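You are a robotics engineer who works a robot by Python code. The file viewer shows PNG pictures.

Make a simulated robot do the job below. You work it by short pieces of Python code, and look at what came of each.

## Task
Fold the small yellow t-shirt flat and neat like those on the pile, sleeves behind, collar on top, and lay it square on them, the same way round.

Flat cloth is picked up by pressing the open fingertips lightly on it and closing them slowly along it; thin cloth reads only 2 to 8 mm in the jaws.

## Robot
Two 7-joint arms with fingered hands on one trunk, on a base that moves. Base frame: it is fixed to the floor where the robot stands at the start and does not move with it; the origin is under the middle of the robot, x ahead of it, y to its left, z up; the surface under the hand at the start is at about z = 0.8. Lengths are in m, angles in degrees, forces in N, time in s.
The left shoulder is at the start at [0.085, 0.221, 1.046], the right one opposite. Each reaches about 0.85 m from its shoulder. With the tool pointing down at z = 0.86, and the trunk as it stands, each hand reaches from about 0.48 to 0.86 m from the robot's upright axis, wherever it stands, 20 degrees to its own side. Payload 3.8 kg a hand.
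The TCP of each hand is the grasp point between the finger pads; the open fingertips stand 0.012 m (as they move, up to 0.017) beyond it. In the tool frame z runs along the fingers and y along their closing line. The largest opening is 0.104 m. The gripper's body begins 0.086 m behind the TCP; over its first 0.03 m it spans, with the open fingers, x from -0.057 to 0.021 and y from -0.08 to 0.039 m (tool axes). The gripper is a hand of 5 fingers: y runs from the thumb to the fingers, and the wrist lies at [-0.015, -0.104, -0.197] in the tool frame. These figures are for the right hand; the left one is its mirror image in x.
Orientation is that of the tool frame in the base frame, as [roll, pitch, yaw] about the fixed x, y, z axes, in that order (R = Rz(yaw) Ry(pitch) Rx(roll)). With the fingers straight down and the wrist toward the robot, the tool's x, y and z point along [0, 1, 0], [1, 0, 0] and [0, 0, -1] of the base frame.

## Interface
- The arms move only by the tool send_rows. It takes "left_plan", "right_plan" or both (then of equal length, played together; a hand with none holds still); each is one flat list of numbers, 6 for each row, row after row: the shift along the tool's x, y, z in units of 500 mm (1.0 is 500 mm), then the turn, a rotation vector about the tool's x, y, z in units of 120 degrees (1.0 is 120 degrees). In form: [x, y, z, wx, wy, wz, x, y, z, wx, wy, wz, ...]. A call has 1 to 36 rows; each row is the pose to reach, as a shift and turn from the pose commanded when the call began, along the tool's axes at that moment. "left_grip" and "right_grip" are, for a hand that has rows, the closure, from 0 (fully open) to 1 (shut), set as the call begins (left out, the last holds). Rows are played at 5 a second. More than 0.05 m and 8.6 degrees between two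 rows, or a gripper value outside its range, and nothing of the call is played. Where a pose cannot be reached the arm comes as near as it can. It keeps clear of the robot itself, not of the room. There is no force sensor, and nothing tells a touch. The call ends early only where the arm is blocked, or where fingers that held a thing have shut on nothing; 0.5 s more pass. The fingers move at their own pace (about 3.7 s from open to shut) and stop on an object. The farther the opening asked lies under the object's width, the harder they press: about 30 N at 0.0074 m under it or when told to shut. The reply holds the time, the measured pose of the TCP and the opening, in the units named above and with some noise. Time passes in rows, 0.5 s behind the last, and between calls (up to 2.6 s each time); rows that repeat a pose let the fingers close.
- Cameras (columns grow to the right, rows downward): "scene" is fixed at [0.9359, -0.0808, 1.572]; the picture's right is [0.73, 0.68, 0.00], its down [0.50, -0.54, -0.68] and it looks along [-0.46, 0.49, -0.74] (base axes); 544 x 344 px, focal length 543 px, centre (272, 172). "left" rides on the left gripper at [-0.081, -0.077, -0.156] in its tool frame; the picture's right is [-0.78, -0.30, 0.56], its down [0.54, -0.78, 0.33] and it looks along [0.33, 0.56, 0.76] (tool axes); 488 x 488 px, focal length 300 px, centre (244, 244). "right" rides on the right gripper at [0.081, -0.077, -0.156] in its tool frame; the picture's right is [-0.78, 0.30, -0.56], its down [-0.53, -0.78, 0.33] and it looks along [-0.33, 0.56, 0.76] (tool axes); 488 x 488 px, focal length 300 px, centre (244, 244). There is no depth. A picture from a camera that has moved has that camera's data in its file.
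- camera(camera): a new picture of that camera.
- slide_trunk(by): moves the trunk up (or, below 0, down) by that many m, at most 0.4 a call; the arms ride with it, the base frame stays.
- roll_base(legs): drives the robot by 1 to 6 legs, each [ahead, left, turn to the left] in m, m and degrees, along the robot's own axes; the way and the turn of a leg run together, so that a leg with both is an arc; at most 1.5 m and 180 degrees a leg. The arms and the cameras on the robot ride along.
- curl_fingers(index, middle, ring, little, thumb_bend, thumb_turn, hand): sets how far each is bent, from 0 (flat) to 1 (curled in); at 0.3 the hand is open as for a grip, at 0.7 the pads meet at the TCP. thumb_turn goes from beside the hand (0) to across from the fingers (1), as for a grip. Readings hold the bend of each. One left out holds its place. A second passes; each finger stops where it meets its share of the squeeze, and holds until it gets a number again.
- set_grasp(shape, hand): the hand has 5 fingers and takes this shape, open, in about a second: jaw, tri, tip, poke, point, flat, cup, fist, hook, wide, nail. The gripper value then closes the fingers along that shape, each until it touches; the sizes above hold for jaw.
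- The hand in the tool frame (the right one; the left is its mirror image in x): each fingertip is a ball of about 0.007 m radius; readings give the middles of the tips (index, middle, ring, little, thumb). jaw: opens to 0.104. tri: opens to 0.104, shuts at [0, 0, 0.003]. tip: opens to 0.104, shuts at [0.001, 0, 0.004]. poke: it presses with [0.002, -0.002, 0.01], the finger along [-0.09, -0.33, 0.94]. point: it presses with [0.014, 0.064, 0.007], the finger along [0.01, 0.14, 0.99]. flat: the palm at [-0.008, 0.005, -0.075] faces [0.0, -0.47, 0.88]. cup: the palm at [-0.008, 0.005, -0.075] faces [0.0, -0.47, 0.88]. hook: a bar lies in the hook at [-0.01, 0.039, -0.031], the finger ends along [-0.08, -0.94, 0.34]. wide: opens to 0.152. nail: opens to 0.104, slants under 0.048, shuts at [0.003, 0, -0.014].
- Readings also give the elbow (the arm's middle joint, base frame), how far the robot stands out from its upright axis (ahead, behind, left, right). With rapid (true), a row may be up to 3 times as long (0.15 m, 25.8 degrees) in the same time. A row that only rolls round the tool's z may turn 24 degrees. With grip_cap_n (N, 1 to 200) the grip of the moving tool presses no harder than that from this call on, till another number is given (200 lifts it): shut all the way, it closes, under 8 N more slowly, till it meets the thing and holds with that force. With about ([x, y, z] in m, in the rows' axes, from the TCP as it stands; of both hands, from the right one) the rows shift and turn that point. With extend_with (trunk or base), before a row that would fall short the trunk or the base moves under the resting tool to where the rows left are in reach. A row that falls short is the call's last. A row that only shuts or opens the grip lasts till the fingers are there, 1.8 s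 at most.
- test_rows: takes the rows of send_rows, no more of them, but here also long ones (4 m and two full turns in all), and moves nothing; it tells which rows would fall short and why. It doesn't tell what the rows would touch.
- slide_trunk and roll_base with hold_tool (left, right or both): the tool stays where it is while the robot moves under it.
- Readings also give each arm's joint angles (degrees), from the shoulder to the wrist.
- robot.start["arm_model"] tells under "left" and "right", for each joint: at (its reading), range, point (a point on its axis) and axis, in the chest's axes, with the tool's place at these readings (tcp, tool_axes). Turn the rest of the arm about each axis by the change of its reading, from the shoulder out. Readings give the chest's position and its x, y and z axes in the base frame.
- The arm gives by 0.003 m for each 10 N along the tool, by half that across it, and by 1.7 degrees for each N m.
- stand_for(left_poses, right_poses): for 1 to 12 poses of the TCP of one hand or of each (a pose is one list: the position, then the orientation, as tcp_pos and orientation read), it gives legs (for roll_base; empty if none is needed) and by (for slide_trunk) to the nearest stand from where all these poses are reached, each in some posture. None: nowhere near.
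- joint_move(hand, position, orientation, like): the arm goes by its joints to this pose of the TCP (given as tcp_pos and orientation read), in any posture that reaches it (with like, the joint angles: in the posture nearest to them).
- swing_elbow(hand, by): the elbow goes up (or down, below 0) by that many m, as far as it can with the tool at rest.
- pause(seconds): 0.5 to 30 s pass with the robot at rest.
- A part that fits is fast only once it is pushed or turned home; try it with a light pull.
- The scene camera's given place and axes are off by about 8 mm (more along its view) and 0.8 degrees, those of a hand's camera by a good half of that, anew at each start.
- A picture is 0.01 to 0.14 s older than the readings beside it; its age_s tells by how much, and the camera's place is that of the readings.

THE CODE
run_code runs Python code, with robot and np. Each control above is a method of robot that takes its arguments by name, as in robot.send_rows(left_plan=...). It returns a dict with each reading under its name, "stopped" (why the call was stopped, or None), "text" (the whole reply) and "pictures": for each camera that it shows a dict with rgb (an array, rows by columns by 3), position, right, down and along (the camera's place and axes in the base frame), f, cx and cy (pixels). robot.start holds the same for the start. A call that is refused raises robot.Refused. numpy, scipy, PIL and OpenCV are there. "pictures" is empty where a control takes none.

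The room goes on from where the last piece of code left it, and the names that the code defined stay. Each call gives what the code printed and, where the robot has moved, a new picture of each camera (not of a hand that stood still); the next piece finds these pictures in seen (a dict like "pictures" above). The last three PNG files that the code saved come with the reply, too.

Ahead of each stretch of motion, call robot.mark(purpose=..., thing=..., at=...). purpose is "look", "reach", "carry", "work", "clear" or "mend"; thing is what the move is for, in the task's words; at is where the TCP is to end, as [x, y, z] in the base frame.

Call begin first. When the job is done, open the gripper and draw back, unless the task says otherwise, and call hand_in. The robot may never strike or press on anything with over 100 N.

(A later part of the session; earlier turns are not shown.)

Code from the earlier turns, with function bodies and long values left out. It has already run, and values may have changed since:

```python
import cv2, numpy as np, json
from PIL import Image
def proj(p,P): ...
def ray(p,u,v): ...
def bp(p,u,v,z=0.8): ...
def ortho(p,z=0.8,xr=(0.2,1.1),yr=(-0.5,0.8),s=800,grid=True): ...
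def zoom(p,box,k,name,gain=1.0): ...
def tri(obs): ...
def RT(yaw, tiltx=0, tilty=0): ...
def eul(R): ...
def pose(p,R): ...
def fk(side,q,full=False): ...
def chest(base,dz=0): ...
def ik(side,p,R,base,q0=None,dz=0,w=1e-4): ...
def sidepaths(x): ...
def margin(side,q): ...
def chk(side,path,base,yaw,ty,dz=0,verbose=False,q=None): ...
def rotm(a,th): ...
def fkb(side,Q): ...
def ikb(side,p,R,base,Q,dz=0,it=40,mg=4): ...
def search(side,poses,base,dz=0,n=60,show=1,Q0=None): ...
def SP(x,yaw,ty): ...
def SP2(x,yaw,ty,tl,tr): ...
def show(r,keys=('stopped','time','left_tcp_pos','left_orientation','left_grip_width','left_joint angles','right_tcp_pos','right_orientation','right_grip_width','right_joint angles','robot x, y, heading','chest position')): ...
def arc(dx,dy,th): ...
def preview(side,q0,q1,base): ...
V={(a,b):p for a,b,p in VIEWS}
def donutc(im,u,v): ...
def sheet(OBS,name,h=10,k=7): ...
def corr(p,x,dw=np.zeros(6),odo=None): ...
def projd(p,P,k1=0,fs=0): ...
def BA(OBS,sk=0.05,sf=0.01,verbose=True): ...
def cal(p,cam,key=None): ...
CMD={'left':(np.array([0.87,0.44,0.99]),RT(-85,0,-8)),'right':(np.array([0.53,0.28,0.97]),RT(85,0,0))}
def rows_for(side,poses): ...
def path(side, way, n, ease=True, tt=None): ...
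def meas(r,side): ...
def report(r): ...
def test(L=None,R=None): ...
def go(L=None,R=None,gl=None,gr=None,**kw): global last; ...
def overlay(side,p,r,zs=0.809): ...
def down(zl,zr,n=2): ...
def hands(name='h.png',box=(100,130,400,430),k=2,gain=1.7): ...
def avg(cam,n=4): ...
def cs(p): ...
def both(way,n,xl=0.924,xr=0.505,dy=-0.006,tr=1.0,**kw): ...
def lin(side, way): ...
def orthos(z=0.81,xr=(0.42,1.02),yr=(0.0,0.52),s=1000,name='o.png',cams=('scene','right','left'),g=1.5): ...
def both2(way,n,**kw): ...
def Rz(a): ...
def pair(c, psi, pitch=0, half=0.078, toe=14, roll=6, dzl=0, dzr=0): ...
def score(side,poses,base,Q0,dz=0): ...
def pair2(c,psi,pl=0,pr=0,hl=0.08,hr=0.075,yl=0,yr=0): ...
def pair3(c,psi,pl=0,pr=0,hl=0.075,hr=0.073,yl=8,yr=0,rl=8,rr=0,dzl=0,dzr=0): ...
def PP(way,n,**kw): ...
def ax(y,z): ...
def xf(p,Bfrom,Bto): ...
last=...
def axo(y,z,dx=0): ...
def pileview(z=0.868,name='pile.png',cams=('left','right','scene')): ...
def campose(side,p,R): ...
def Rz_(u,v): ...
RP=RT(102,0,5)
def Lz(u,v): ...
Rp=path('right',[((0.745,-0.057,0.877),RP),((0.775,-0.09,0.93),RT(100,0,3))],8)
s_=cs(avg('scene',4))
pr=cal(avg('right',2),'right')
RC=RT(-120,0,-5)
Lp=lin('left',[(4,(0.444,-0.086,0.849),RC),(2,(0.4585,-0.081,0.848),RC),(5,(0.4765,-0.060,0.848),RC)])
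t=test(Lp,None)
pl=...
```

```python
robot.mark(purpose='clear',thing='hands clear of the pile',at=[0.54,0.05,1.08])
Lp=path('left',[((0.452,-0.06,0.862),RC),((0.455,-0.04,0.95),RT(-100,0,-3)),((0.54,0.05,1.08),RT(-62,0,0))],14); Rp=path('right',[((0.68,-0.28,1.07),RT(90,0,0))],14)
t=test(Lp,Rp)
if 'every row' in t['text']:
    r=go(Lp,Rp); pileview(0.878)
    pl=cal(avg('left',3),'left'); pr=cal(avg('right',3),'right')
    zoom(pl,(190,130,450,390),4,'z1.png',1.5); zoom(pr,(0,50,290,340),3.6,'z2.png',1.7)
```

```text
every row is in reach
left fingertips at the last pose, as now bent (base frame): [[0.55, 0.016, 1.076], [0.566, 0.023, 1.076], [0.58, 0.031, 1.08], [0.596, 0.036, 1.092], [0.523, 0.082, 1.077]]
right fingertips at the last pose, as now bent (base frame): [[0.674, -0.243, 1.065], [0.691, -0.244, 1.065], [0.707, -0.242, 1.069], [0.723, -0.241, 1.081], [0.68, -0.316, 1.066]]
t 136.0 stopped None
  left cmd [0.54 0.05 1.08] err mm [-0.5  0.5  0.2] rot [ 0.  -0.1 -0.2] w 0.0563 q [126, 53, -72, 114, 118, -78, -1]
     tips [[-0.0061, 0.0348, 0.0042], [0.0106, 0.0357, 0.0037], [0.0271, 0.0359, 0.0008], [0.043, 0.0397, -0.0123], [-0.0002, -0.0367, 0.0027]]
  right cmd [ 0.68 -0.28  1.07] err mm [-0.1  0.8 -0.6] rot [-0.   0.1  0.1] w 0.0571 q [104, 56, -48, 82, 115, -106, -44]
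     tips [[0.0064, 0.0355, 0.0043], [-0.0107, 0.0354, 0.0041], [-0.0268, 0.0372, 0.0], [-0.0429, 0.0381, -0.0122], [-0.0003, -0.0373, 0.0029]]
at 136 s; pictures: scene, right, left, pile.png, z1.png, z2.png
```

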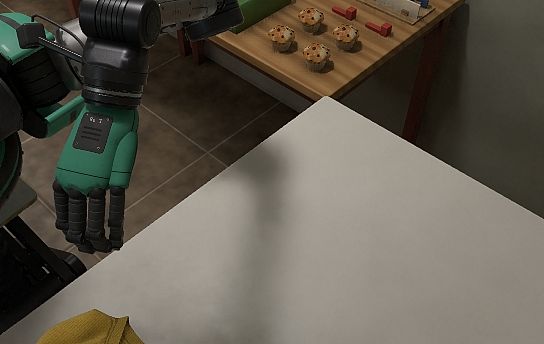

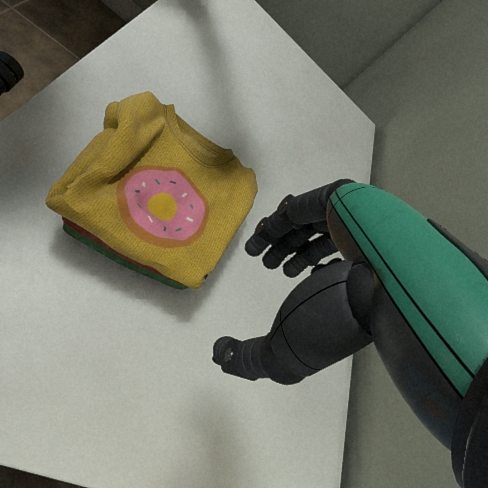

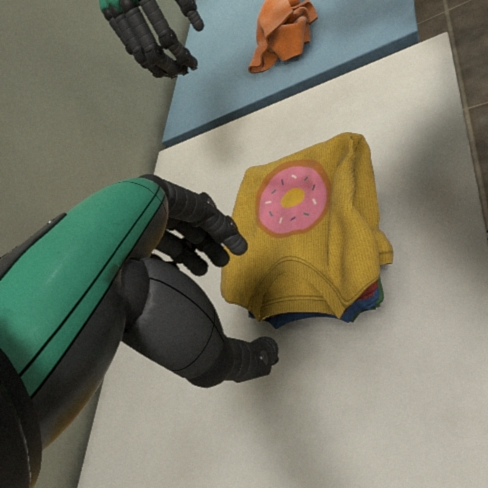

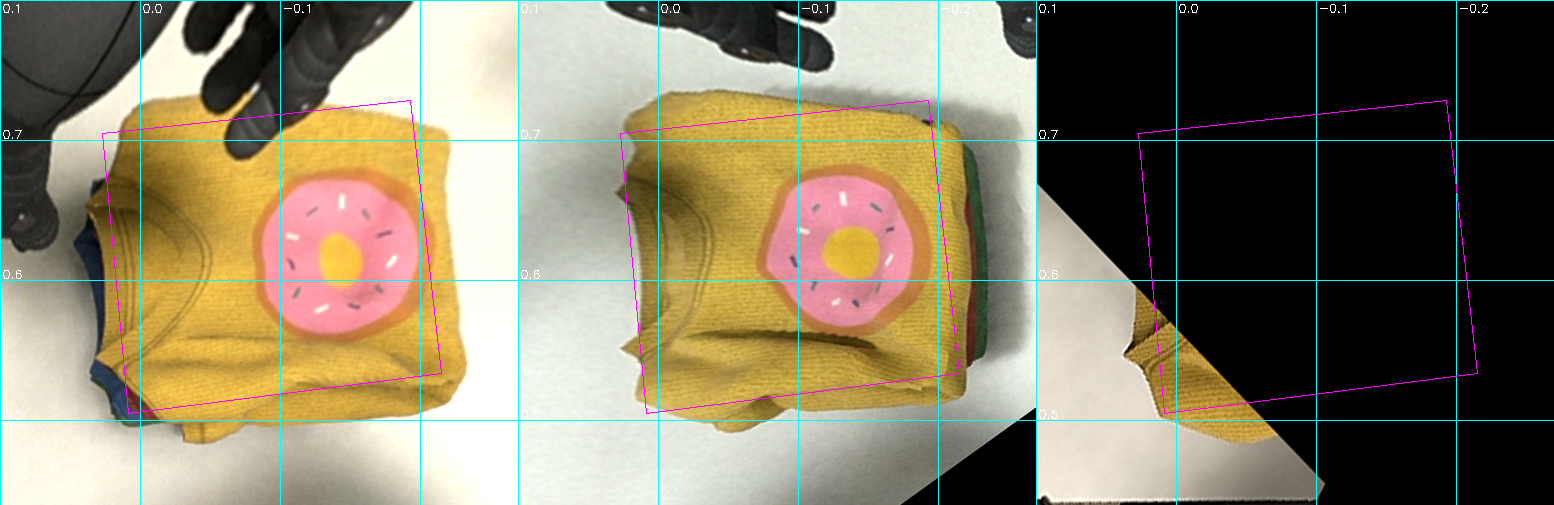

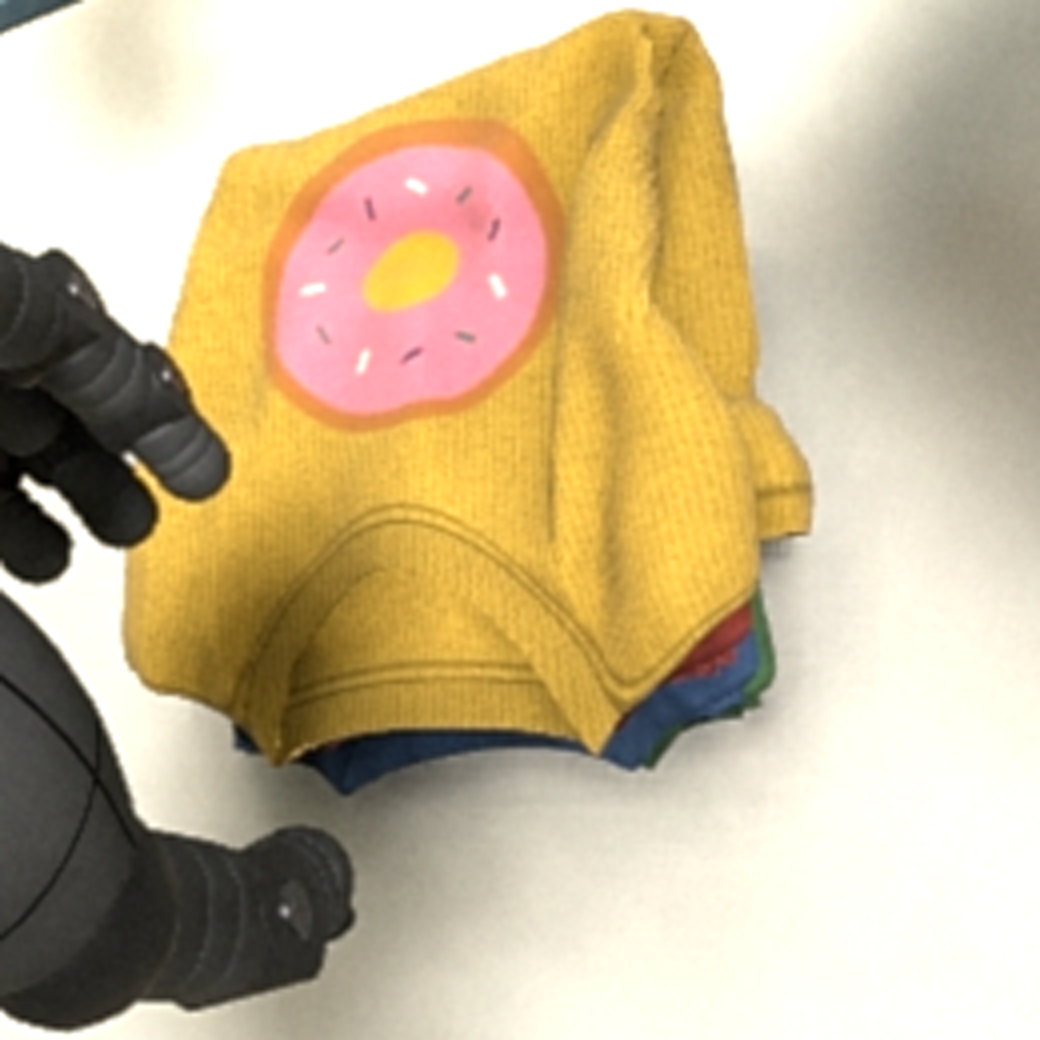

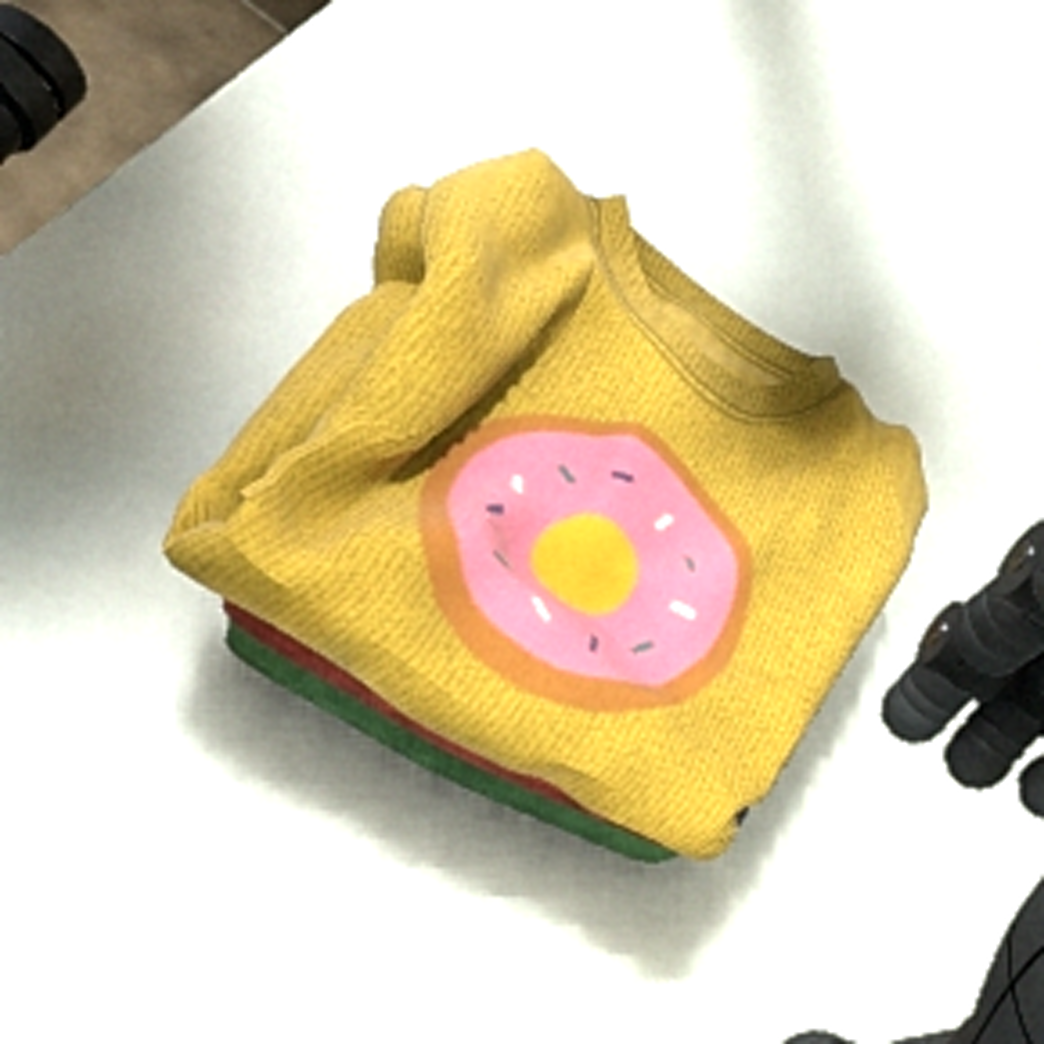

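```python
RS=RT(-90,0,-8)
Lp=path('left',[((0.572,-0.045,0.95),RT(-85,0,-6)),((0.578,-0.068,0.888),RS)],10)
save=CMD['left']; CMD['left']=Lp[-1]; St=lin('left',[(1,(0.573,-0.068,0.885),RS),(8,(0.512,-0.068,0.885),RS)]); CMD['left']=save
t=test(Lp+St,None)
if 'every row' in t['text']:
    robot.mark(purpose='mend',thing='smooth the ruck out of the folded yellow t-shirt',at=[0.512,-0.068,0.885])
    r=go(Lp+St,None); pileview(0.878)
    pr=cal(avg('right',3),'right'); zoom(pr,(0,50,290,340),3.6,'z2.png',1.7)
```

```text
every row is in reach
left fingertips at the last pose, as now bent (base frame): [[0.505, -0.102, 0.88], [0.522, -0.103, 0.882], [0.537, -0.103, 0.888], [0.552, -0.107, 0.902], [0.512, -0.03, 0.882]]
t 140.2 stopped None
  left cmd [ 0.512 -0.068  0.885] err mm [-1.4  0.6 -0.3] rot [ 0.1  0.1 -0.1] w 0.0577 q [108, 40, -86, 127, 96, -56, -14]
     tips [[-0.0069, 0.0367, 0.0047], [0.0106, 0.0357, 0.0037], [0.0271, 0.0359, 0.0008], [0.043, 0.0397, -0.0123], [-0.0002, -0.0367, 0.0027]]
  right cmd [ 0.68 -0.28  1.07] err mm [ 0.4  0.5 -1. ] rot [-0.   0.1  0.1] w 0.0571 q [105, 57, -50, 82, 116, -105, -44]
     tips [[0.0064, 0.0355, 0.0043], [-0.0107, 0.0354, 0.0041], [-0.0268, 0.0372, 0.0], [-0.0429, 0.0381, -0.0122], [-0.0003, -0.0373, 0.0029]]
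at 140 s; pictures: scene, left, pile.png, z2.png
```

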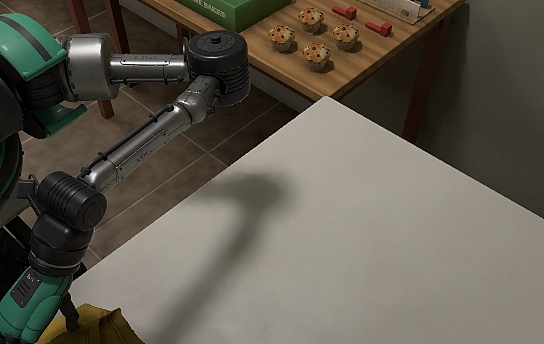

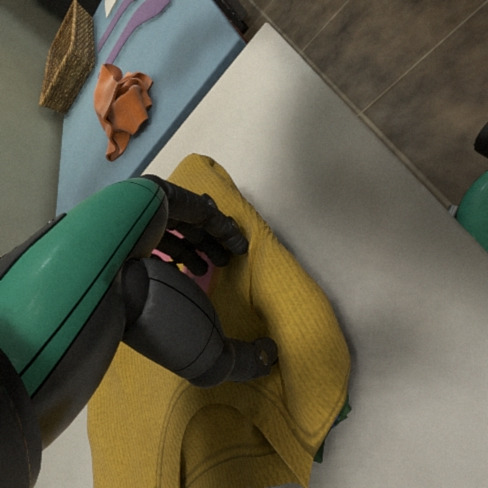

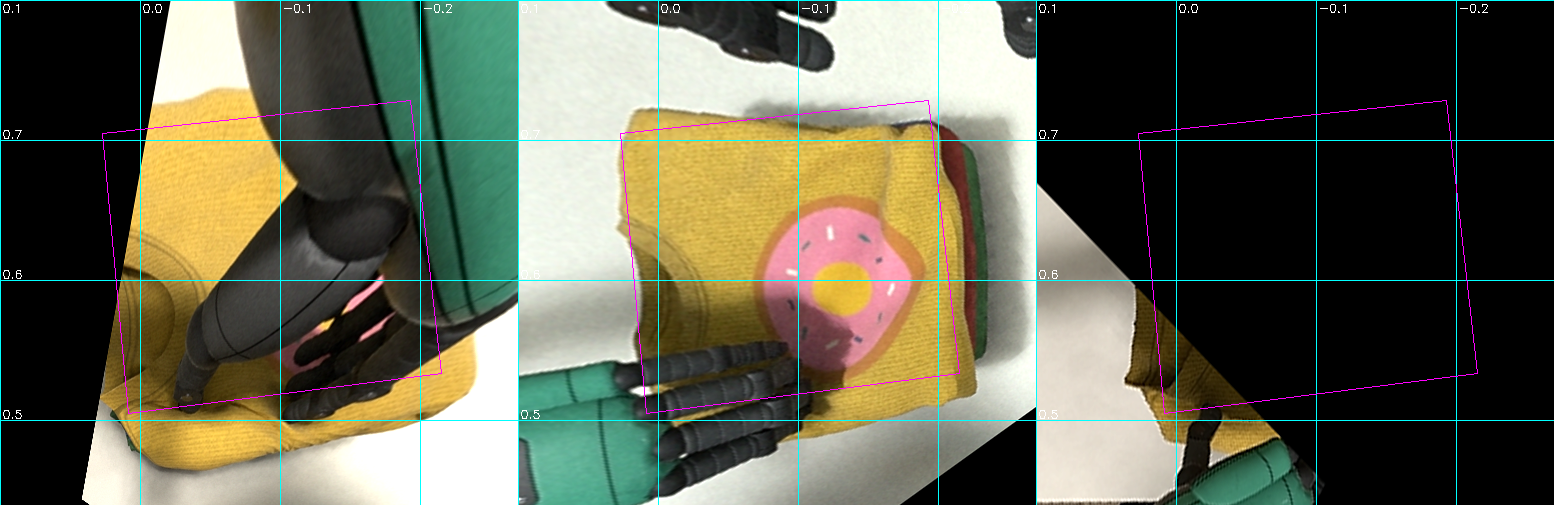

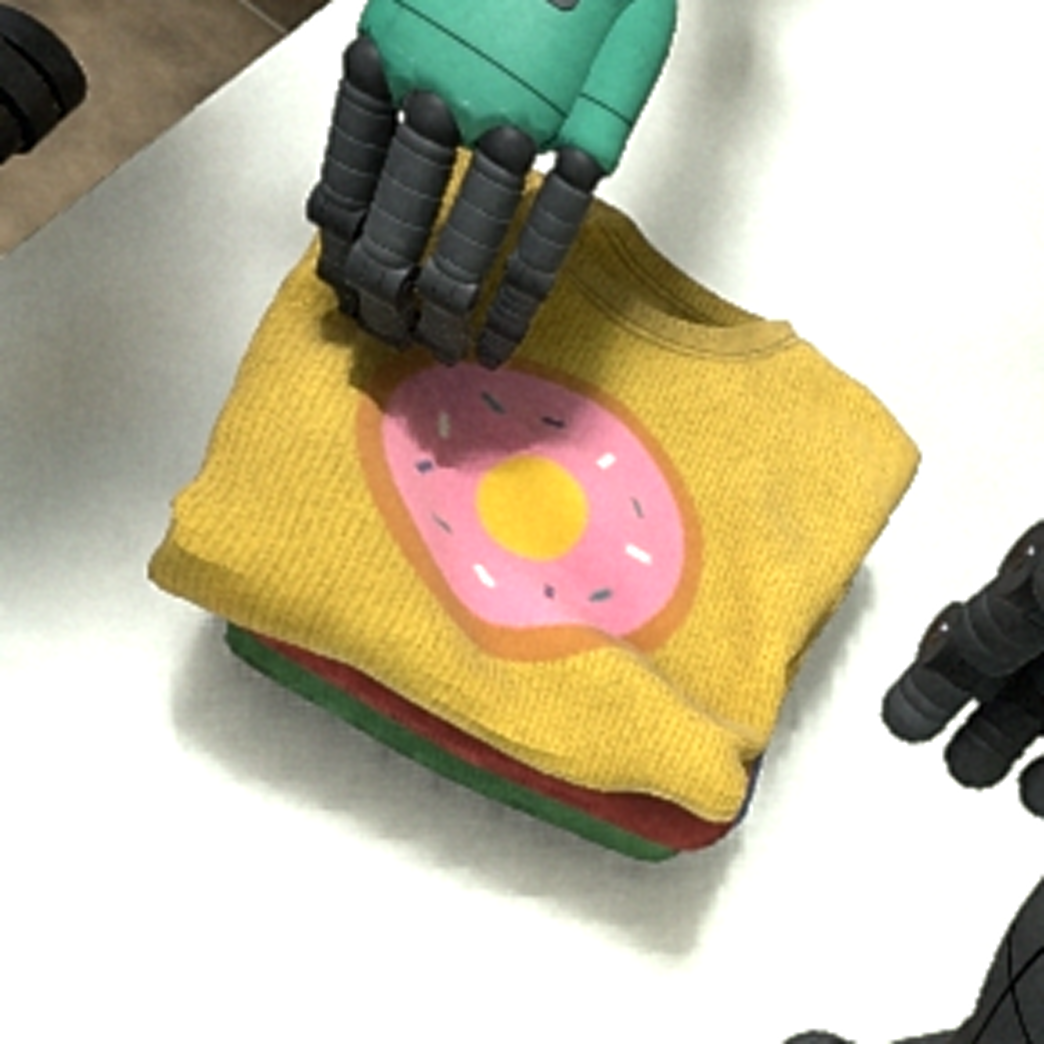

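```python
KV=dict(hl=0.075,hr=0.075,yl=0,rl=6)
def axx(y): return 0.603+(0.02-y)*np.tan(np.radians(6.5))
seq=[pair3((0.58,-0.025,0.882),98,0,0,**KV),pair3((0.59,-0.08,0.99),97,-10,-10,**KV),pair3((axx(-0.215),-0.215,1.04),96.5,0,0,**KV),pair3((axx(-0.34),-0.34,0.96),96.5,15,15,**KV),pair3((axx(-0.40),-0.40,0.83),96.5,25,25,**KV),pair3((axx(-0.39),-0.39,0.815),96.5,0,0,**KV),pair3((axx(-0.215),-0.215,1.04),96.5,0,0,**KV),pair3((axx(0),0.0,0.89),96.5,-20,-20,**KV)]
QL0=[last['left_joint angles'],[80,65,-71,135,104,-65,-42]]; QR0=[last['right_joint angles'],[100,50,-80,90,80,-70,10]]
for th in (-10,0,8,16):
    for bx in (0.08,0.135,0.18):
        row=''
        for by in (-0.08,-0.14,-0.2,-0.26):
            el,ml,_=score('left',[f[0] for f in seq],(bx,by,th),QL0); er,mr,_=score('right',[f[1] for f in seq],(bx,by,th),QR0)
            row+=' | %5.2f L%3d/%2d R%3d/%2d'%(by,el*1000,ml,er*1000,mr)
        print(th,bx,row)
r=robot.stand_for(left_poses=[pose(*f[0]) for f in seq],right_poses=[pose(*f[1]) for f in seq]); print(r.get('legs'),r.get('by'))
r=robot.stand_for(left_poses=[pose(*f[0]) for f in seq[2:6]],right_poses=[pose(*f[1]) for f in seq[2:6]]); print(r.get('legs'),r.get('by'))
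```

```text
-10 0.08  | -0.08 L 41/ 4 R 50/ 4 | -0.14 L  0/ 7 R130/ 4 | -0.20 L  0/ 8 R 91/ 4 | -0.26 L  0/12 R149/ 4
-10 0.135  | -0.08 L 24/ 4 R 15/ 6 | -0.14 L 29/ 4 R 31/ 4 | -0.20 L 22/ 4 R 74/ 4 | -0.26 L  5/ 4 R114/ 4
-10 0.18  | -0.08 L 56/ 4 R  0/13 | -0.14 L 62/ 4 R  6/ 4 | -0.20 L 55/ 4 R 59/ 4 | -0.26 L 35/ 4 R105/ 4
0 0.08  | -0.08 L105/ 4 R 31/ 7 | -0.14 L 50/ 4 R 25/ 4 | -0.20 L  0/ 4 R 45/ 4 | -0.26 L  0/18 R 83/ 4
0 0.135  | -0.08 L100/ 4 R  0/11 | -0.14 L 47/ 4 R  0/12 | -0.20 L  0/ 4 R 19/ 4 | -0.26 L  0/ 7 R 62/ 4
0 0.18  | -0.08 L107/ 4 R  0/18 | -0.14 L 41/ 4 R  0/19 | -0.20 L 31/ 4 R  0/ 4 | -0.26 L 17/ 4 R 47/ 4
8 0.08  | -0.08 L154/ 4 R 24/ 4 | -0.14 L105/ 4 R  0/13 | -0.20 L 56/ 4 R 81/ 4 | -0.26 L  0/ 5 R 43/ 4
8 0.135  | -0.08 L175/ 4 R  0/15 | -0.14 L105/ 4 R  0/19 | -0.20 L 40/ 4 R  0/13 | -0.26 L  0/10 R 23/ 4
8 0.18  | -0.08 L168/ 4 R  0/18 | -0.14 L102/ 4 R  0/20 | -0.20 L 27/ 4 R  0/19 | -0.26 L  0/ 4 R  0/ 4
16 0.08  | -0.08 L225/ 4 R  0/ 5 | -0.14 L145/ 4 R  0/16 | -0.20 L101/ 4 R  0/19 | -0.26 L 57/ 4 R 47/ 4
16 0.135  | -0.08 L180/ 4 R  0/16 | -0.14 L167/ 4 R  0/17 | -0.20 L101/ 4 R  0/19 | -0.26 L 33/ 4 R  0/13
16 0.18  | -0.08 L215/ 4 R  0/10 | -0.14 L127/ 4 R  0/10 | -0.20 L 92/ 4 R  0/13 | -0.26 L  6/ 4 R  0/19
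[[0.0, -0.15, 0.0]] -0.1
[[0.075, -0.075, 0.0], [0.0, 0.0, -15.0]] 0.0
at 140 s; pictures: scene
```

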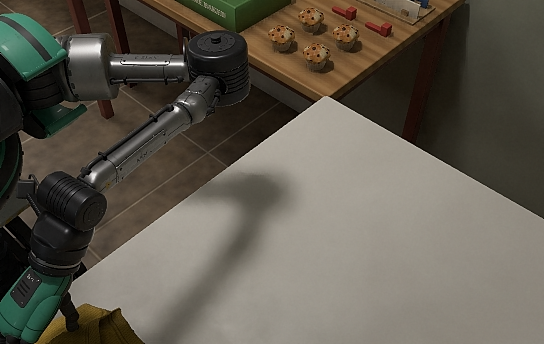

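```python
robot.mark(purpose='mend',thing='centre the top layer of the folded yellow t-shirt',at=[0.542,-0.066,0.885])
Lp=lin('left',[(5,(0.543,-0.065,0.885),RS),(3,(0.543,-0.06,0.92),RS)])
Lp+=[]
r=go(Lp,None); pileview(0.878)
pr=cal(avg('right',3),'right'); zoom(pr,(0,50,290,340),3.6,'z2.png',1.7)
```

```text
t 142.4 stopped None
  left cmd [ 0.543 -0.06   0.92 ] err mm [-1.2  0.8 -0.6] rot [ 0.1  0.1 -0.1] w 0.0566 q [110, 39, -82, 120, 103, -60, -20]
     tips [[-0.0059, 0.0354, 0.0043], [0.0106, 0.0357, 0.0037], [0.0271, 0.0359, 0.0008], [0.043, 0.0397, -0.0123], [-0.0002, -0.0367, 0.0027]]
  right cmd [ 0.68 -0.28  1.07] err mm [ 0.3  0.6 -1.1] rot [-0.   0.2  0.1] w 0.0571 q [105, 57, -50, 82, 116, -105, -44]
     tips [[0.0064, 0.0355, 0.0043], [-0.0107, 0.0354, 0.0041], [-0.0268, 0.0372, 0.0], [-0.0429, 0.0381, -0.0122], [-0.0003, -0.0373, 0.0029]]
at 142 s; pictures: scene, left, pile.png, z2.png
```

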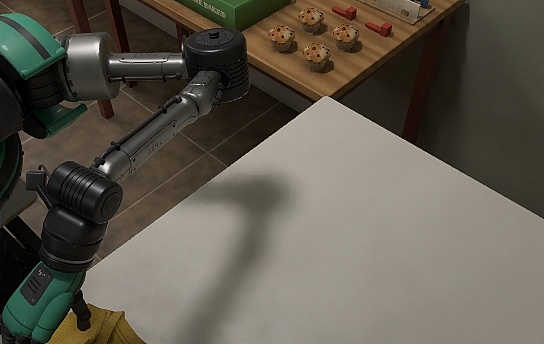

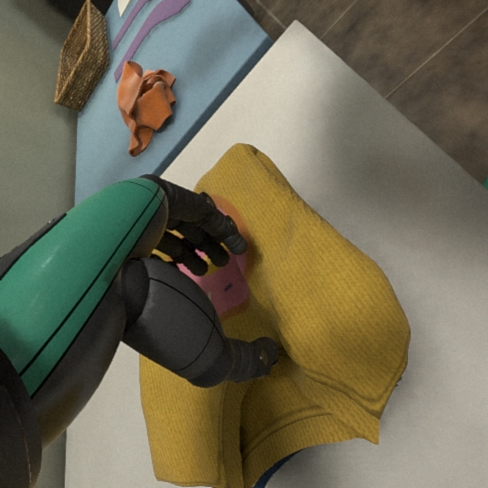

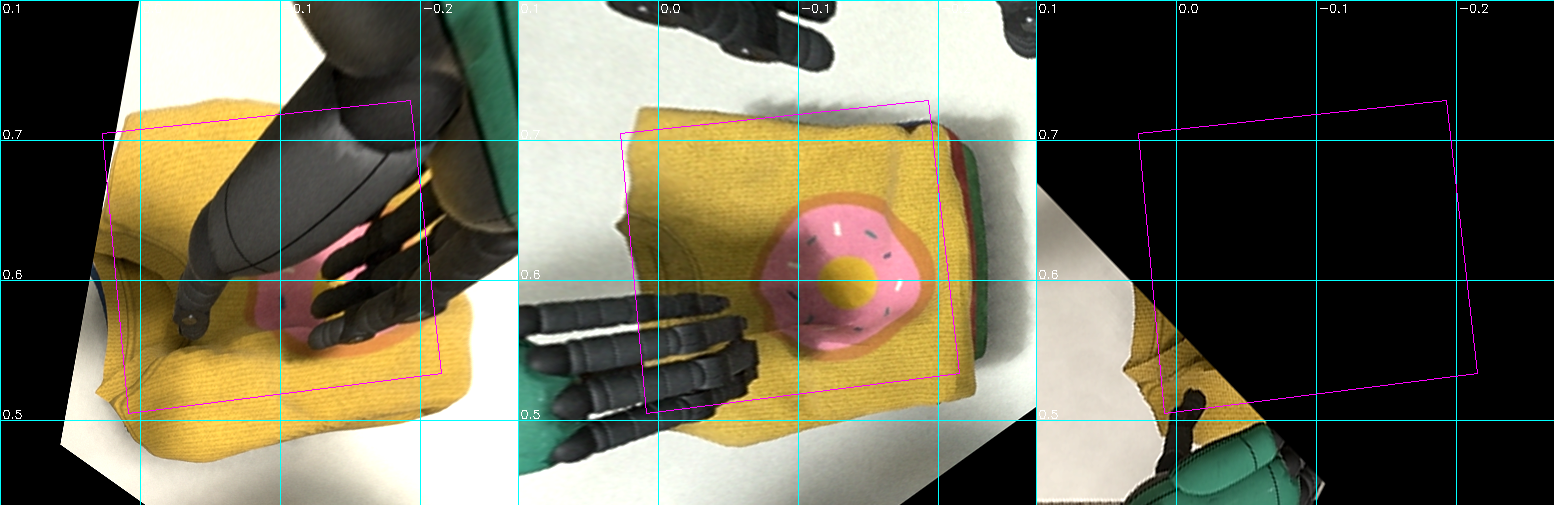

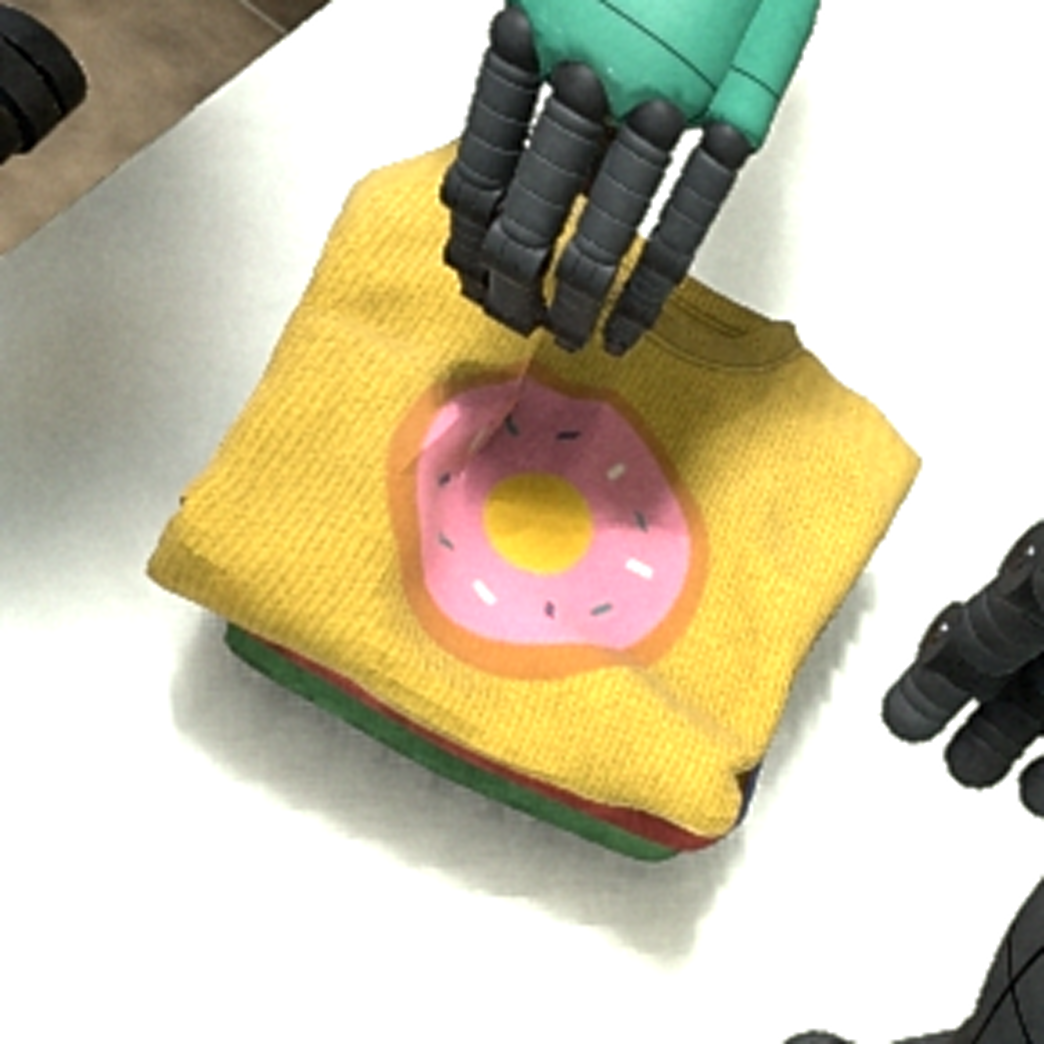

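```python
KV=dict(hl=0.072,hr=0.072,yl=0,rl=6)
seq=[pair3((0.597,-0.025,0.88),97,0,0,**KV),pair3((0.60,-0.08,0.97),97,-10,-10,**KV),pair3((axx(-0.215),-0.215,1.025),96.5,0,0,**KV),pair3((axx(-0.33),-0.33,0.95),96.5,10,15,**KV),pair3((axx(-0.385),-0.385,0.83),96.5,12,20,**KV),pair3((axx(-0.405),-0.405,0.86),96.5,5,10,**KV),pair3((axx(-0.405),-0.405,0.815),96.5,0,0,**KV),pair3((axx(-0.215),-0.215,1.04),96.5,0,0,**KV),pair3((axx(-0.02),-0.02,0.885),96.5,-20,-20,**KV)]
for th in (0,3,6,9):
    for bx in (0.12,0.15,0.18):
        row=''
        for by in (-0.18,-0.2,-0.22,-0.24):
            el,ml,_=score('left',[f[0] for f in seq],(bx,by,th),QL0); er,mr,_=score('right',[f[1] for f in seq],(bx,by,th),QR0)
            row+=' | %5.2f L%3d/%2d R%3d/%2d'%(by,el*1000,ml,er*1000,mr)
        print(th,bx,row)
r=robot.stand_for(left_poses=[pose(*f[0]) for f in seq],right_poses=[pose(*f[1]) for f in seq]); print(r.get('legs'),r.get('by'))
p=cal(V[('s0','right')],'right',('s0','right')); Image.fromarray(np.clip(ortho(p,0.80,(0.3,0.9),(-0.6,0.0),1200)*1.3,0,255).astype(np.uint8)).save('o.png')
```

```text
0 0.12  | -0.18 L  0/11 R  0/ 4 | -0.20 L  0/11 R 13/ 4 | -0.22 L  0/12 R 28/ 4 | -0.24 L  0/13 R 39/ 4
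0 0.15  | -0.18 L  0/ 5 R  0/10 | -0.20 L  0/ 5 R  0/ 5 | -0.22 L  0/ 6 R  9/ 4 | -0.24 L  0/ 7 R 25/ 4
0 0.18  | -0.18 L 18/ 4 R  0/15 | -0.20 L 15/ 4 R  0/10 | -0.22 L 12/ 4 R  0/ 5 | -0.24 L  7/ 4 R  9/ 4
3 0.12  | -0.18 L  0/13 R  0/11 | -0.20 L  0/14 R  0/ 4 | -0.22 L  0/14 R 11/ 4 | -0.24 L  0/15 R 26/ 4
3 0.15  | -0.18 L  0/ 7 R  0/16 | -0.20 L  0/ 7 R  0/11 | -0.22 L  0/ 8 R  0/ 5 | -0.24 L  0/ 9 R  8/ 4
3 0.18  | -0.18 L  9/ 4 R  0/20 | -0.20 L  7/ 4 R  0/15 | -0.22 L  4/ 4 R  0/10 | -0.24 L  0/ 4 R  0/ 5
6 0.12  | -0.18 L  0/ 9 R  0/18 | -0.20 L  0/13 R  0/12 | -0.22 L  0/17 R  0/ 5 | -0.24 L  0/18 R 10/ 4
6 0.15  | -0.18 L  0/ 9 R  0/21 | -0.20 L  0/10 R  0/17 | -0.22 L  0/10 R  0/12 | -0.24 L  0/11 R  0/ 6
6 0.18  | -0.18 L  1/ 4 R  0/22 | -0.20 L  0/ 4 R  0/20 | -0.22 L  0/ 4 R  0/16 | -0.24 L  0/ 5 R  0/11
9 0.12  | -0.18 L  0/ 4 R  0/20 | -0.20 L  0/ 9 R  0/19 | -0.22 L  0/13 R  0/13 | -0.24 L  0/17 R  0/ 6
9 0.15  | -0.18 L  0/ 6 R  0/21 | -0.20 L  0/11 R  0/22 | -0.22 L  0/13 R  0/18 | -0.24 L  0/14 R  0/13
9 0.18  | -0.18 L  0/ 6 R  0/22 | -0.20 L  0/ 6 R  0/22 | -0.22 L  0/ 7 R  0/21 | -0.24 L  0/ 8 R  0/16
[[0.0, -0.15, 0.0]] 0.0
at 142 s; pictures: scene, o.png
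```

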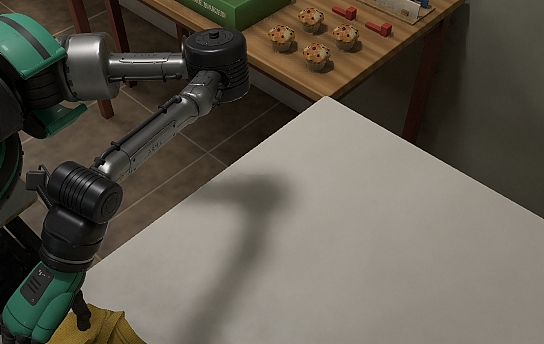

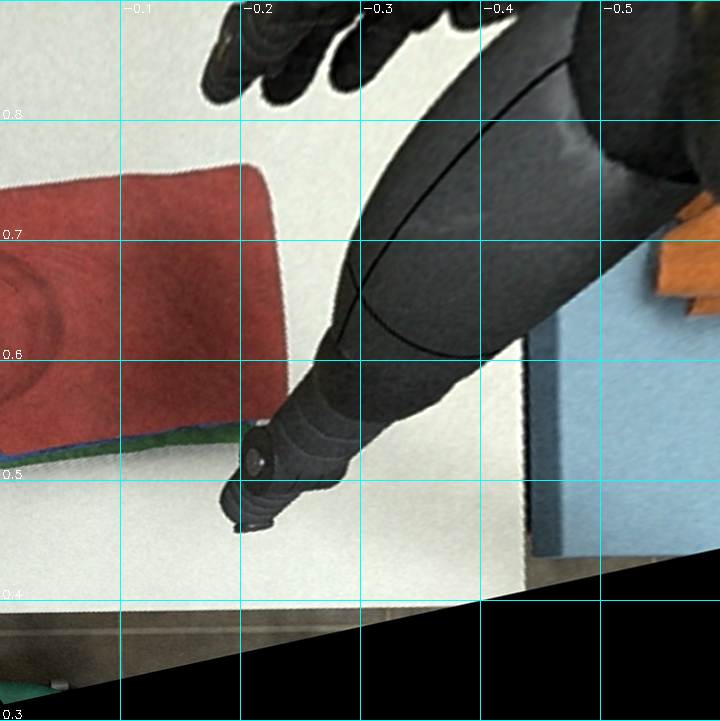

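```python
pl=cal(avg('left',2),'left'); zoom(pl,(60,0,360,220),3.5,'z1.png',1.5)
a=cal(V[('s0','right')],'right',('s0','right')); zoom(a,(280,340,400,488),5,'z2.png',1.5)
print(pl['position'])
for (u,v) in [(296,20),(160,166),(230,88)]: print('white edge',bp(pl,u,v,0.80).round(3))
for (u,v) in [(305,488),(312,420),(322,368)]: print('white edge s0',bp(a,u,v,0.80).round(3))
print('blue corner',tri([(pl,262,30),(a,321,472)]),tri([(pl,269,40),(a,312,470)]))
```

```text
[0.4404212  0.01816506 1.06208228]
white edge [ 0.394 -0.436  0.8  ]
white edge [ 0.716 -0.464  0.8  ]
white edge [ 0.523 -0.453  0.8  ]
white edge s0 [ 0.408 -0.439  0.8  ]
white edge s0 [ 0.511 -0.43   0.8  ]
white edge s0 [ 0.612 -0.435  0.8  ]
blue corner (array([ 0.4359, -0.4459,  0.824 ]), [array([-0.9,  0.9]), array([-0.3,  1.1])]) (array([ 0.4356, -0.4398,  0.8093]), [array([-0.1,  0.1]), array([-0. ,  0.1])])
at 142 s; pictures: z1.png, z2.png
```

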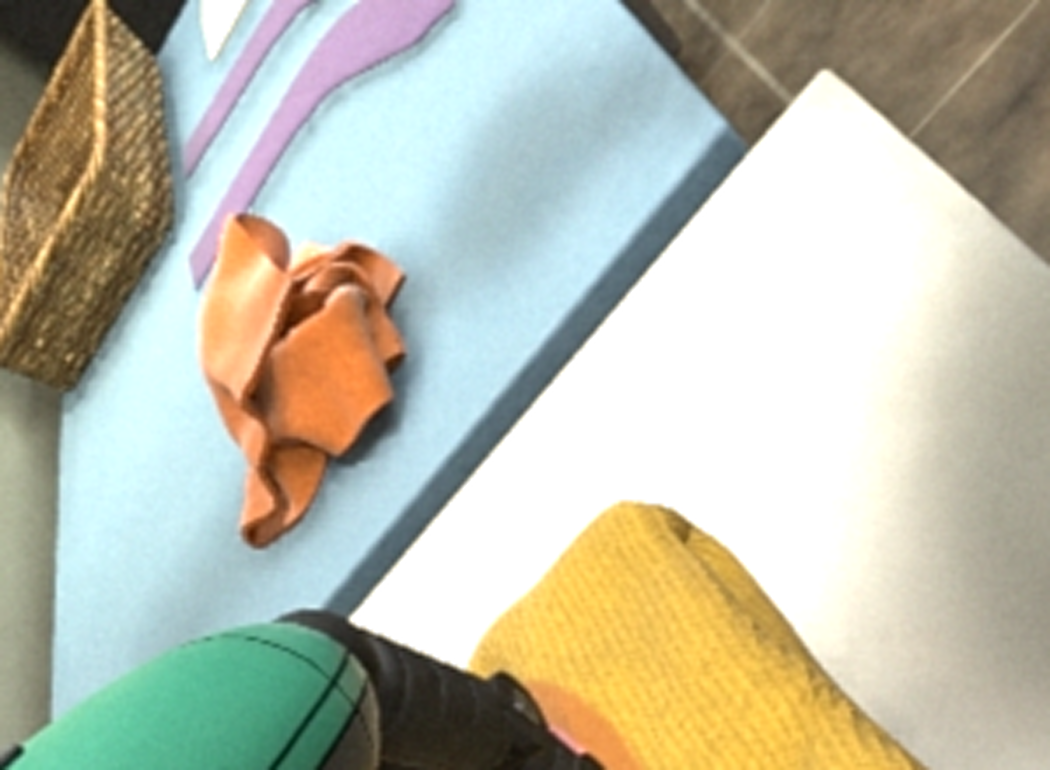

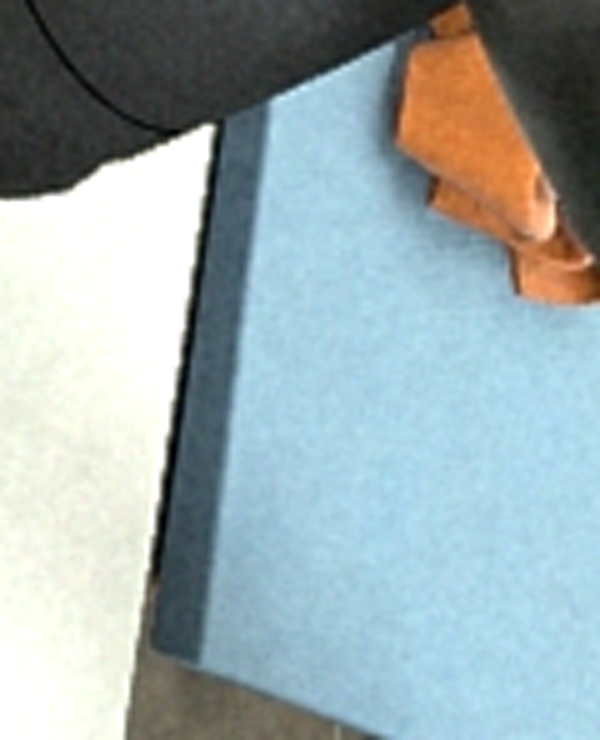

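```python
robot.mark(purpose='mend',thing='turn back the top half of the yellow t-shirt to draw its sleeves in',at=[0.597,-0.025,0.88])
r=robot.roll_base(legs=[[-0.012,-0.127,0.0]],hold_tool='both'); last=r
print(r['robot x, y, heading']); report(r)
for s in CMD: CMD[s]=meas(r,s)
A=pair3((0.597,-0.028,0.915),97,0,0,**KV)
Lp=path('left',[A[0]],12); Rp=path('right',[((0.68,-0.10,0.99),RT(94,0,0)),A[1]],12)
t=test(Lp,Rp)
```

```text
[0.1384, -0.2053, 7.6]
t 145.8 stopped None
  left cmd [ 0.543 -0.06   0.92 ] err mm [-0.5 -0.8 -0.2] rot [-0.  -0.1 -0.3] w 0.0566 q [105, 62, -77, 124, 114, -66, -40]
     tips [[-0.0059, 0.0354, 0.0043], [0.0106, 0.0357, 0.0037], [0.0271, 0.0359, 0.0008], [0.043, 0.0397, -0.0123], [-0.0002, -0.0367, 0.0027]]
  right cmd [ 0.68 -0.28  1.07] err mm [ 0.1 -1.3 -1.1] rot [-0.   0.2  0. ] w 0.0571 q [106, 43, -52, 86, 111, -98, -31]
     tips [[0.0064, 0.0355, 0.0043], [-0.0107, 0.0354, 0.0041], [-0.0268, 0.0372, 0.0], [-0.0429, 0.0381, -0.0122], [-0.0003, -0.0373, 0.0029]]
every row is in reach
left fingertips at the last pose, as now bent (base frame): [[0.524, -0.074, 0.91], [0.541, -0.072, 0.912], [0.556, -0.07, 0.918], [0.571, -0.071, 0.931], [0.521, 0.0, 0.912]]
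right fingertips at the last pose, as now bent (base frame): [[0.658, 0.016, 0.911], [0.675, 0.017, 0.911], [0.69, 0.021, 0.915], [0.706, 0.024, 0.927], [0.673, -0.056, 0.912]]
at 146 s; pictures: scene
```

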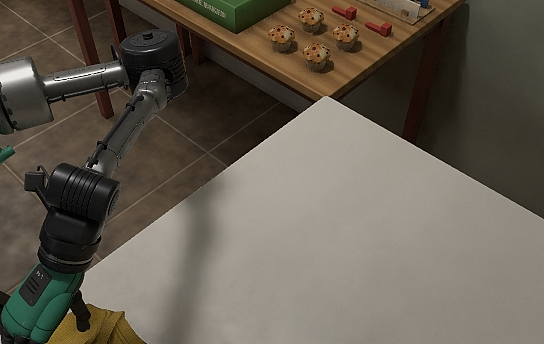

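```python
plb=cal(avg('left',2),'left'); prb=cal(avg('right',2),'right')
r=go(Lp,Rp)
pl=cal(avg('left',3),'left'); pr=cal(avg('right',3),'right')
def stereo(pa,pb,x,y,zs=np.arange(0.85,0.915,0.001),w=0.012):
    g=np.linspace(-w,w,25); X,Y=np.meshgrid(x+g,y+g); best=[]
    for z in zs:
        v=[]
        for p in (pa,pb):
            uv,_=proj(p,np.stack([X,Y,np.full_like(X,z)],-1)); im=cv2.remap(p['rgb'].astype(np.float32).mean(2),uv[...,0].astype(np.float32),uv[...,1].astype(np.float32),cv2.INTER_LINEAR); im-=cv2.GaussianBlur(im,(0,0),5); v.append(im.ravel()/(np.linalg.norm(im)+1e-6))
        best.append(v[0]@v[1])
    i=int(np.argmax(best)); return round(float(zs[i]),3),round(float(best[i]),2)
zoom(pl,(60,130,460,488),2.8,'z1.png',1.7); zoom(pr,(0,100,400,488),2.6,'z2.png',1.7); pileview(0.875)
```

```text
t 148.6 stopped None
  left cmd [ 0.5255 -0.0368  0.915 ] err mm [-0.  -0.6  0.1] rot [ 0.  -0.2 -0.1] w 0.0566 q [104, 70, -76, 129, 113, -66, -34]
     tips [[-0.0059, 0.0354, 0.0043], [0.0106, 0.0357, 0.0037], [0.0271, 0.0359, 0.0008], [0.043, 0.0397, -0.0123], [-0.0002, -0.0367, 0.0027]]
  right cmd [ 0.6685 -0.0192  0.915 ] err mm [-0.4  0.   0.5] rot [-0.2 -0.1 -0.1] w 0.0571 q [98, 10, -67, 73, 94, -76, -29]
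     tips [[0.0064, 0.0355, 0.0043], [-0.0107, 0.0354, 0.0041], [-0.0268, 0.0372, 0.0], [-0.0429, 0.0381, -0.0122], [-0.0003, -0.0373, 0.0029]]
at 149 s; pictures: scene, right, left, z1.png, z2.png, pile.png
```

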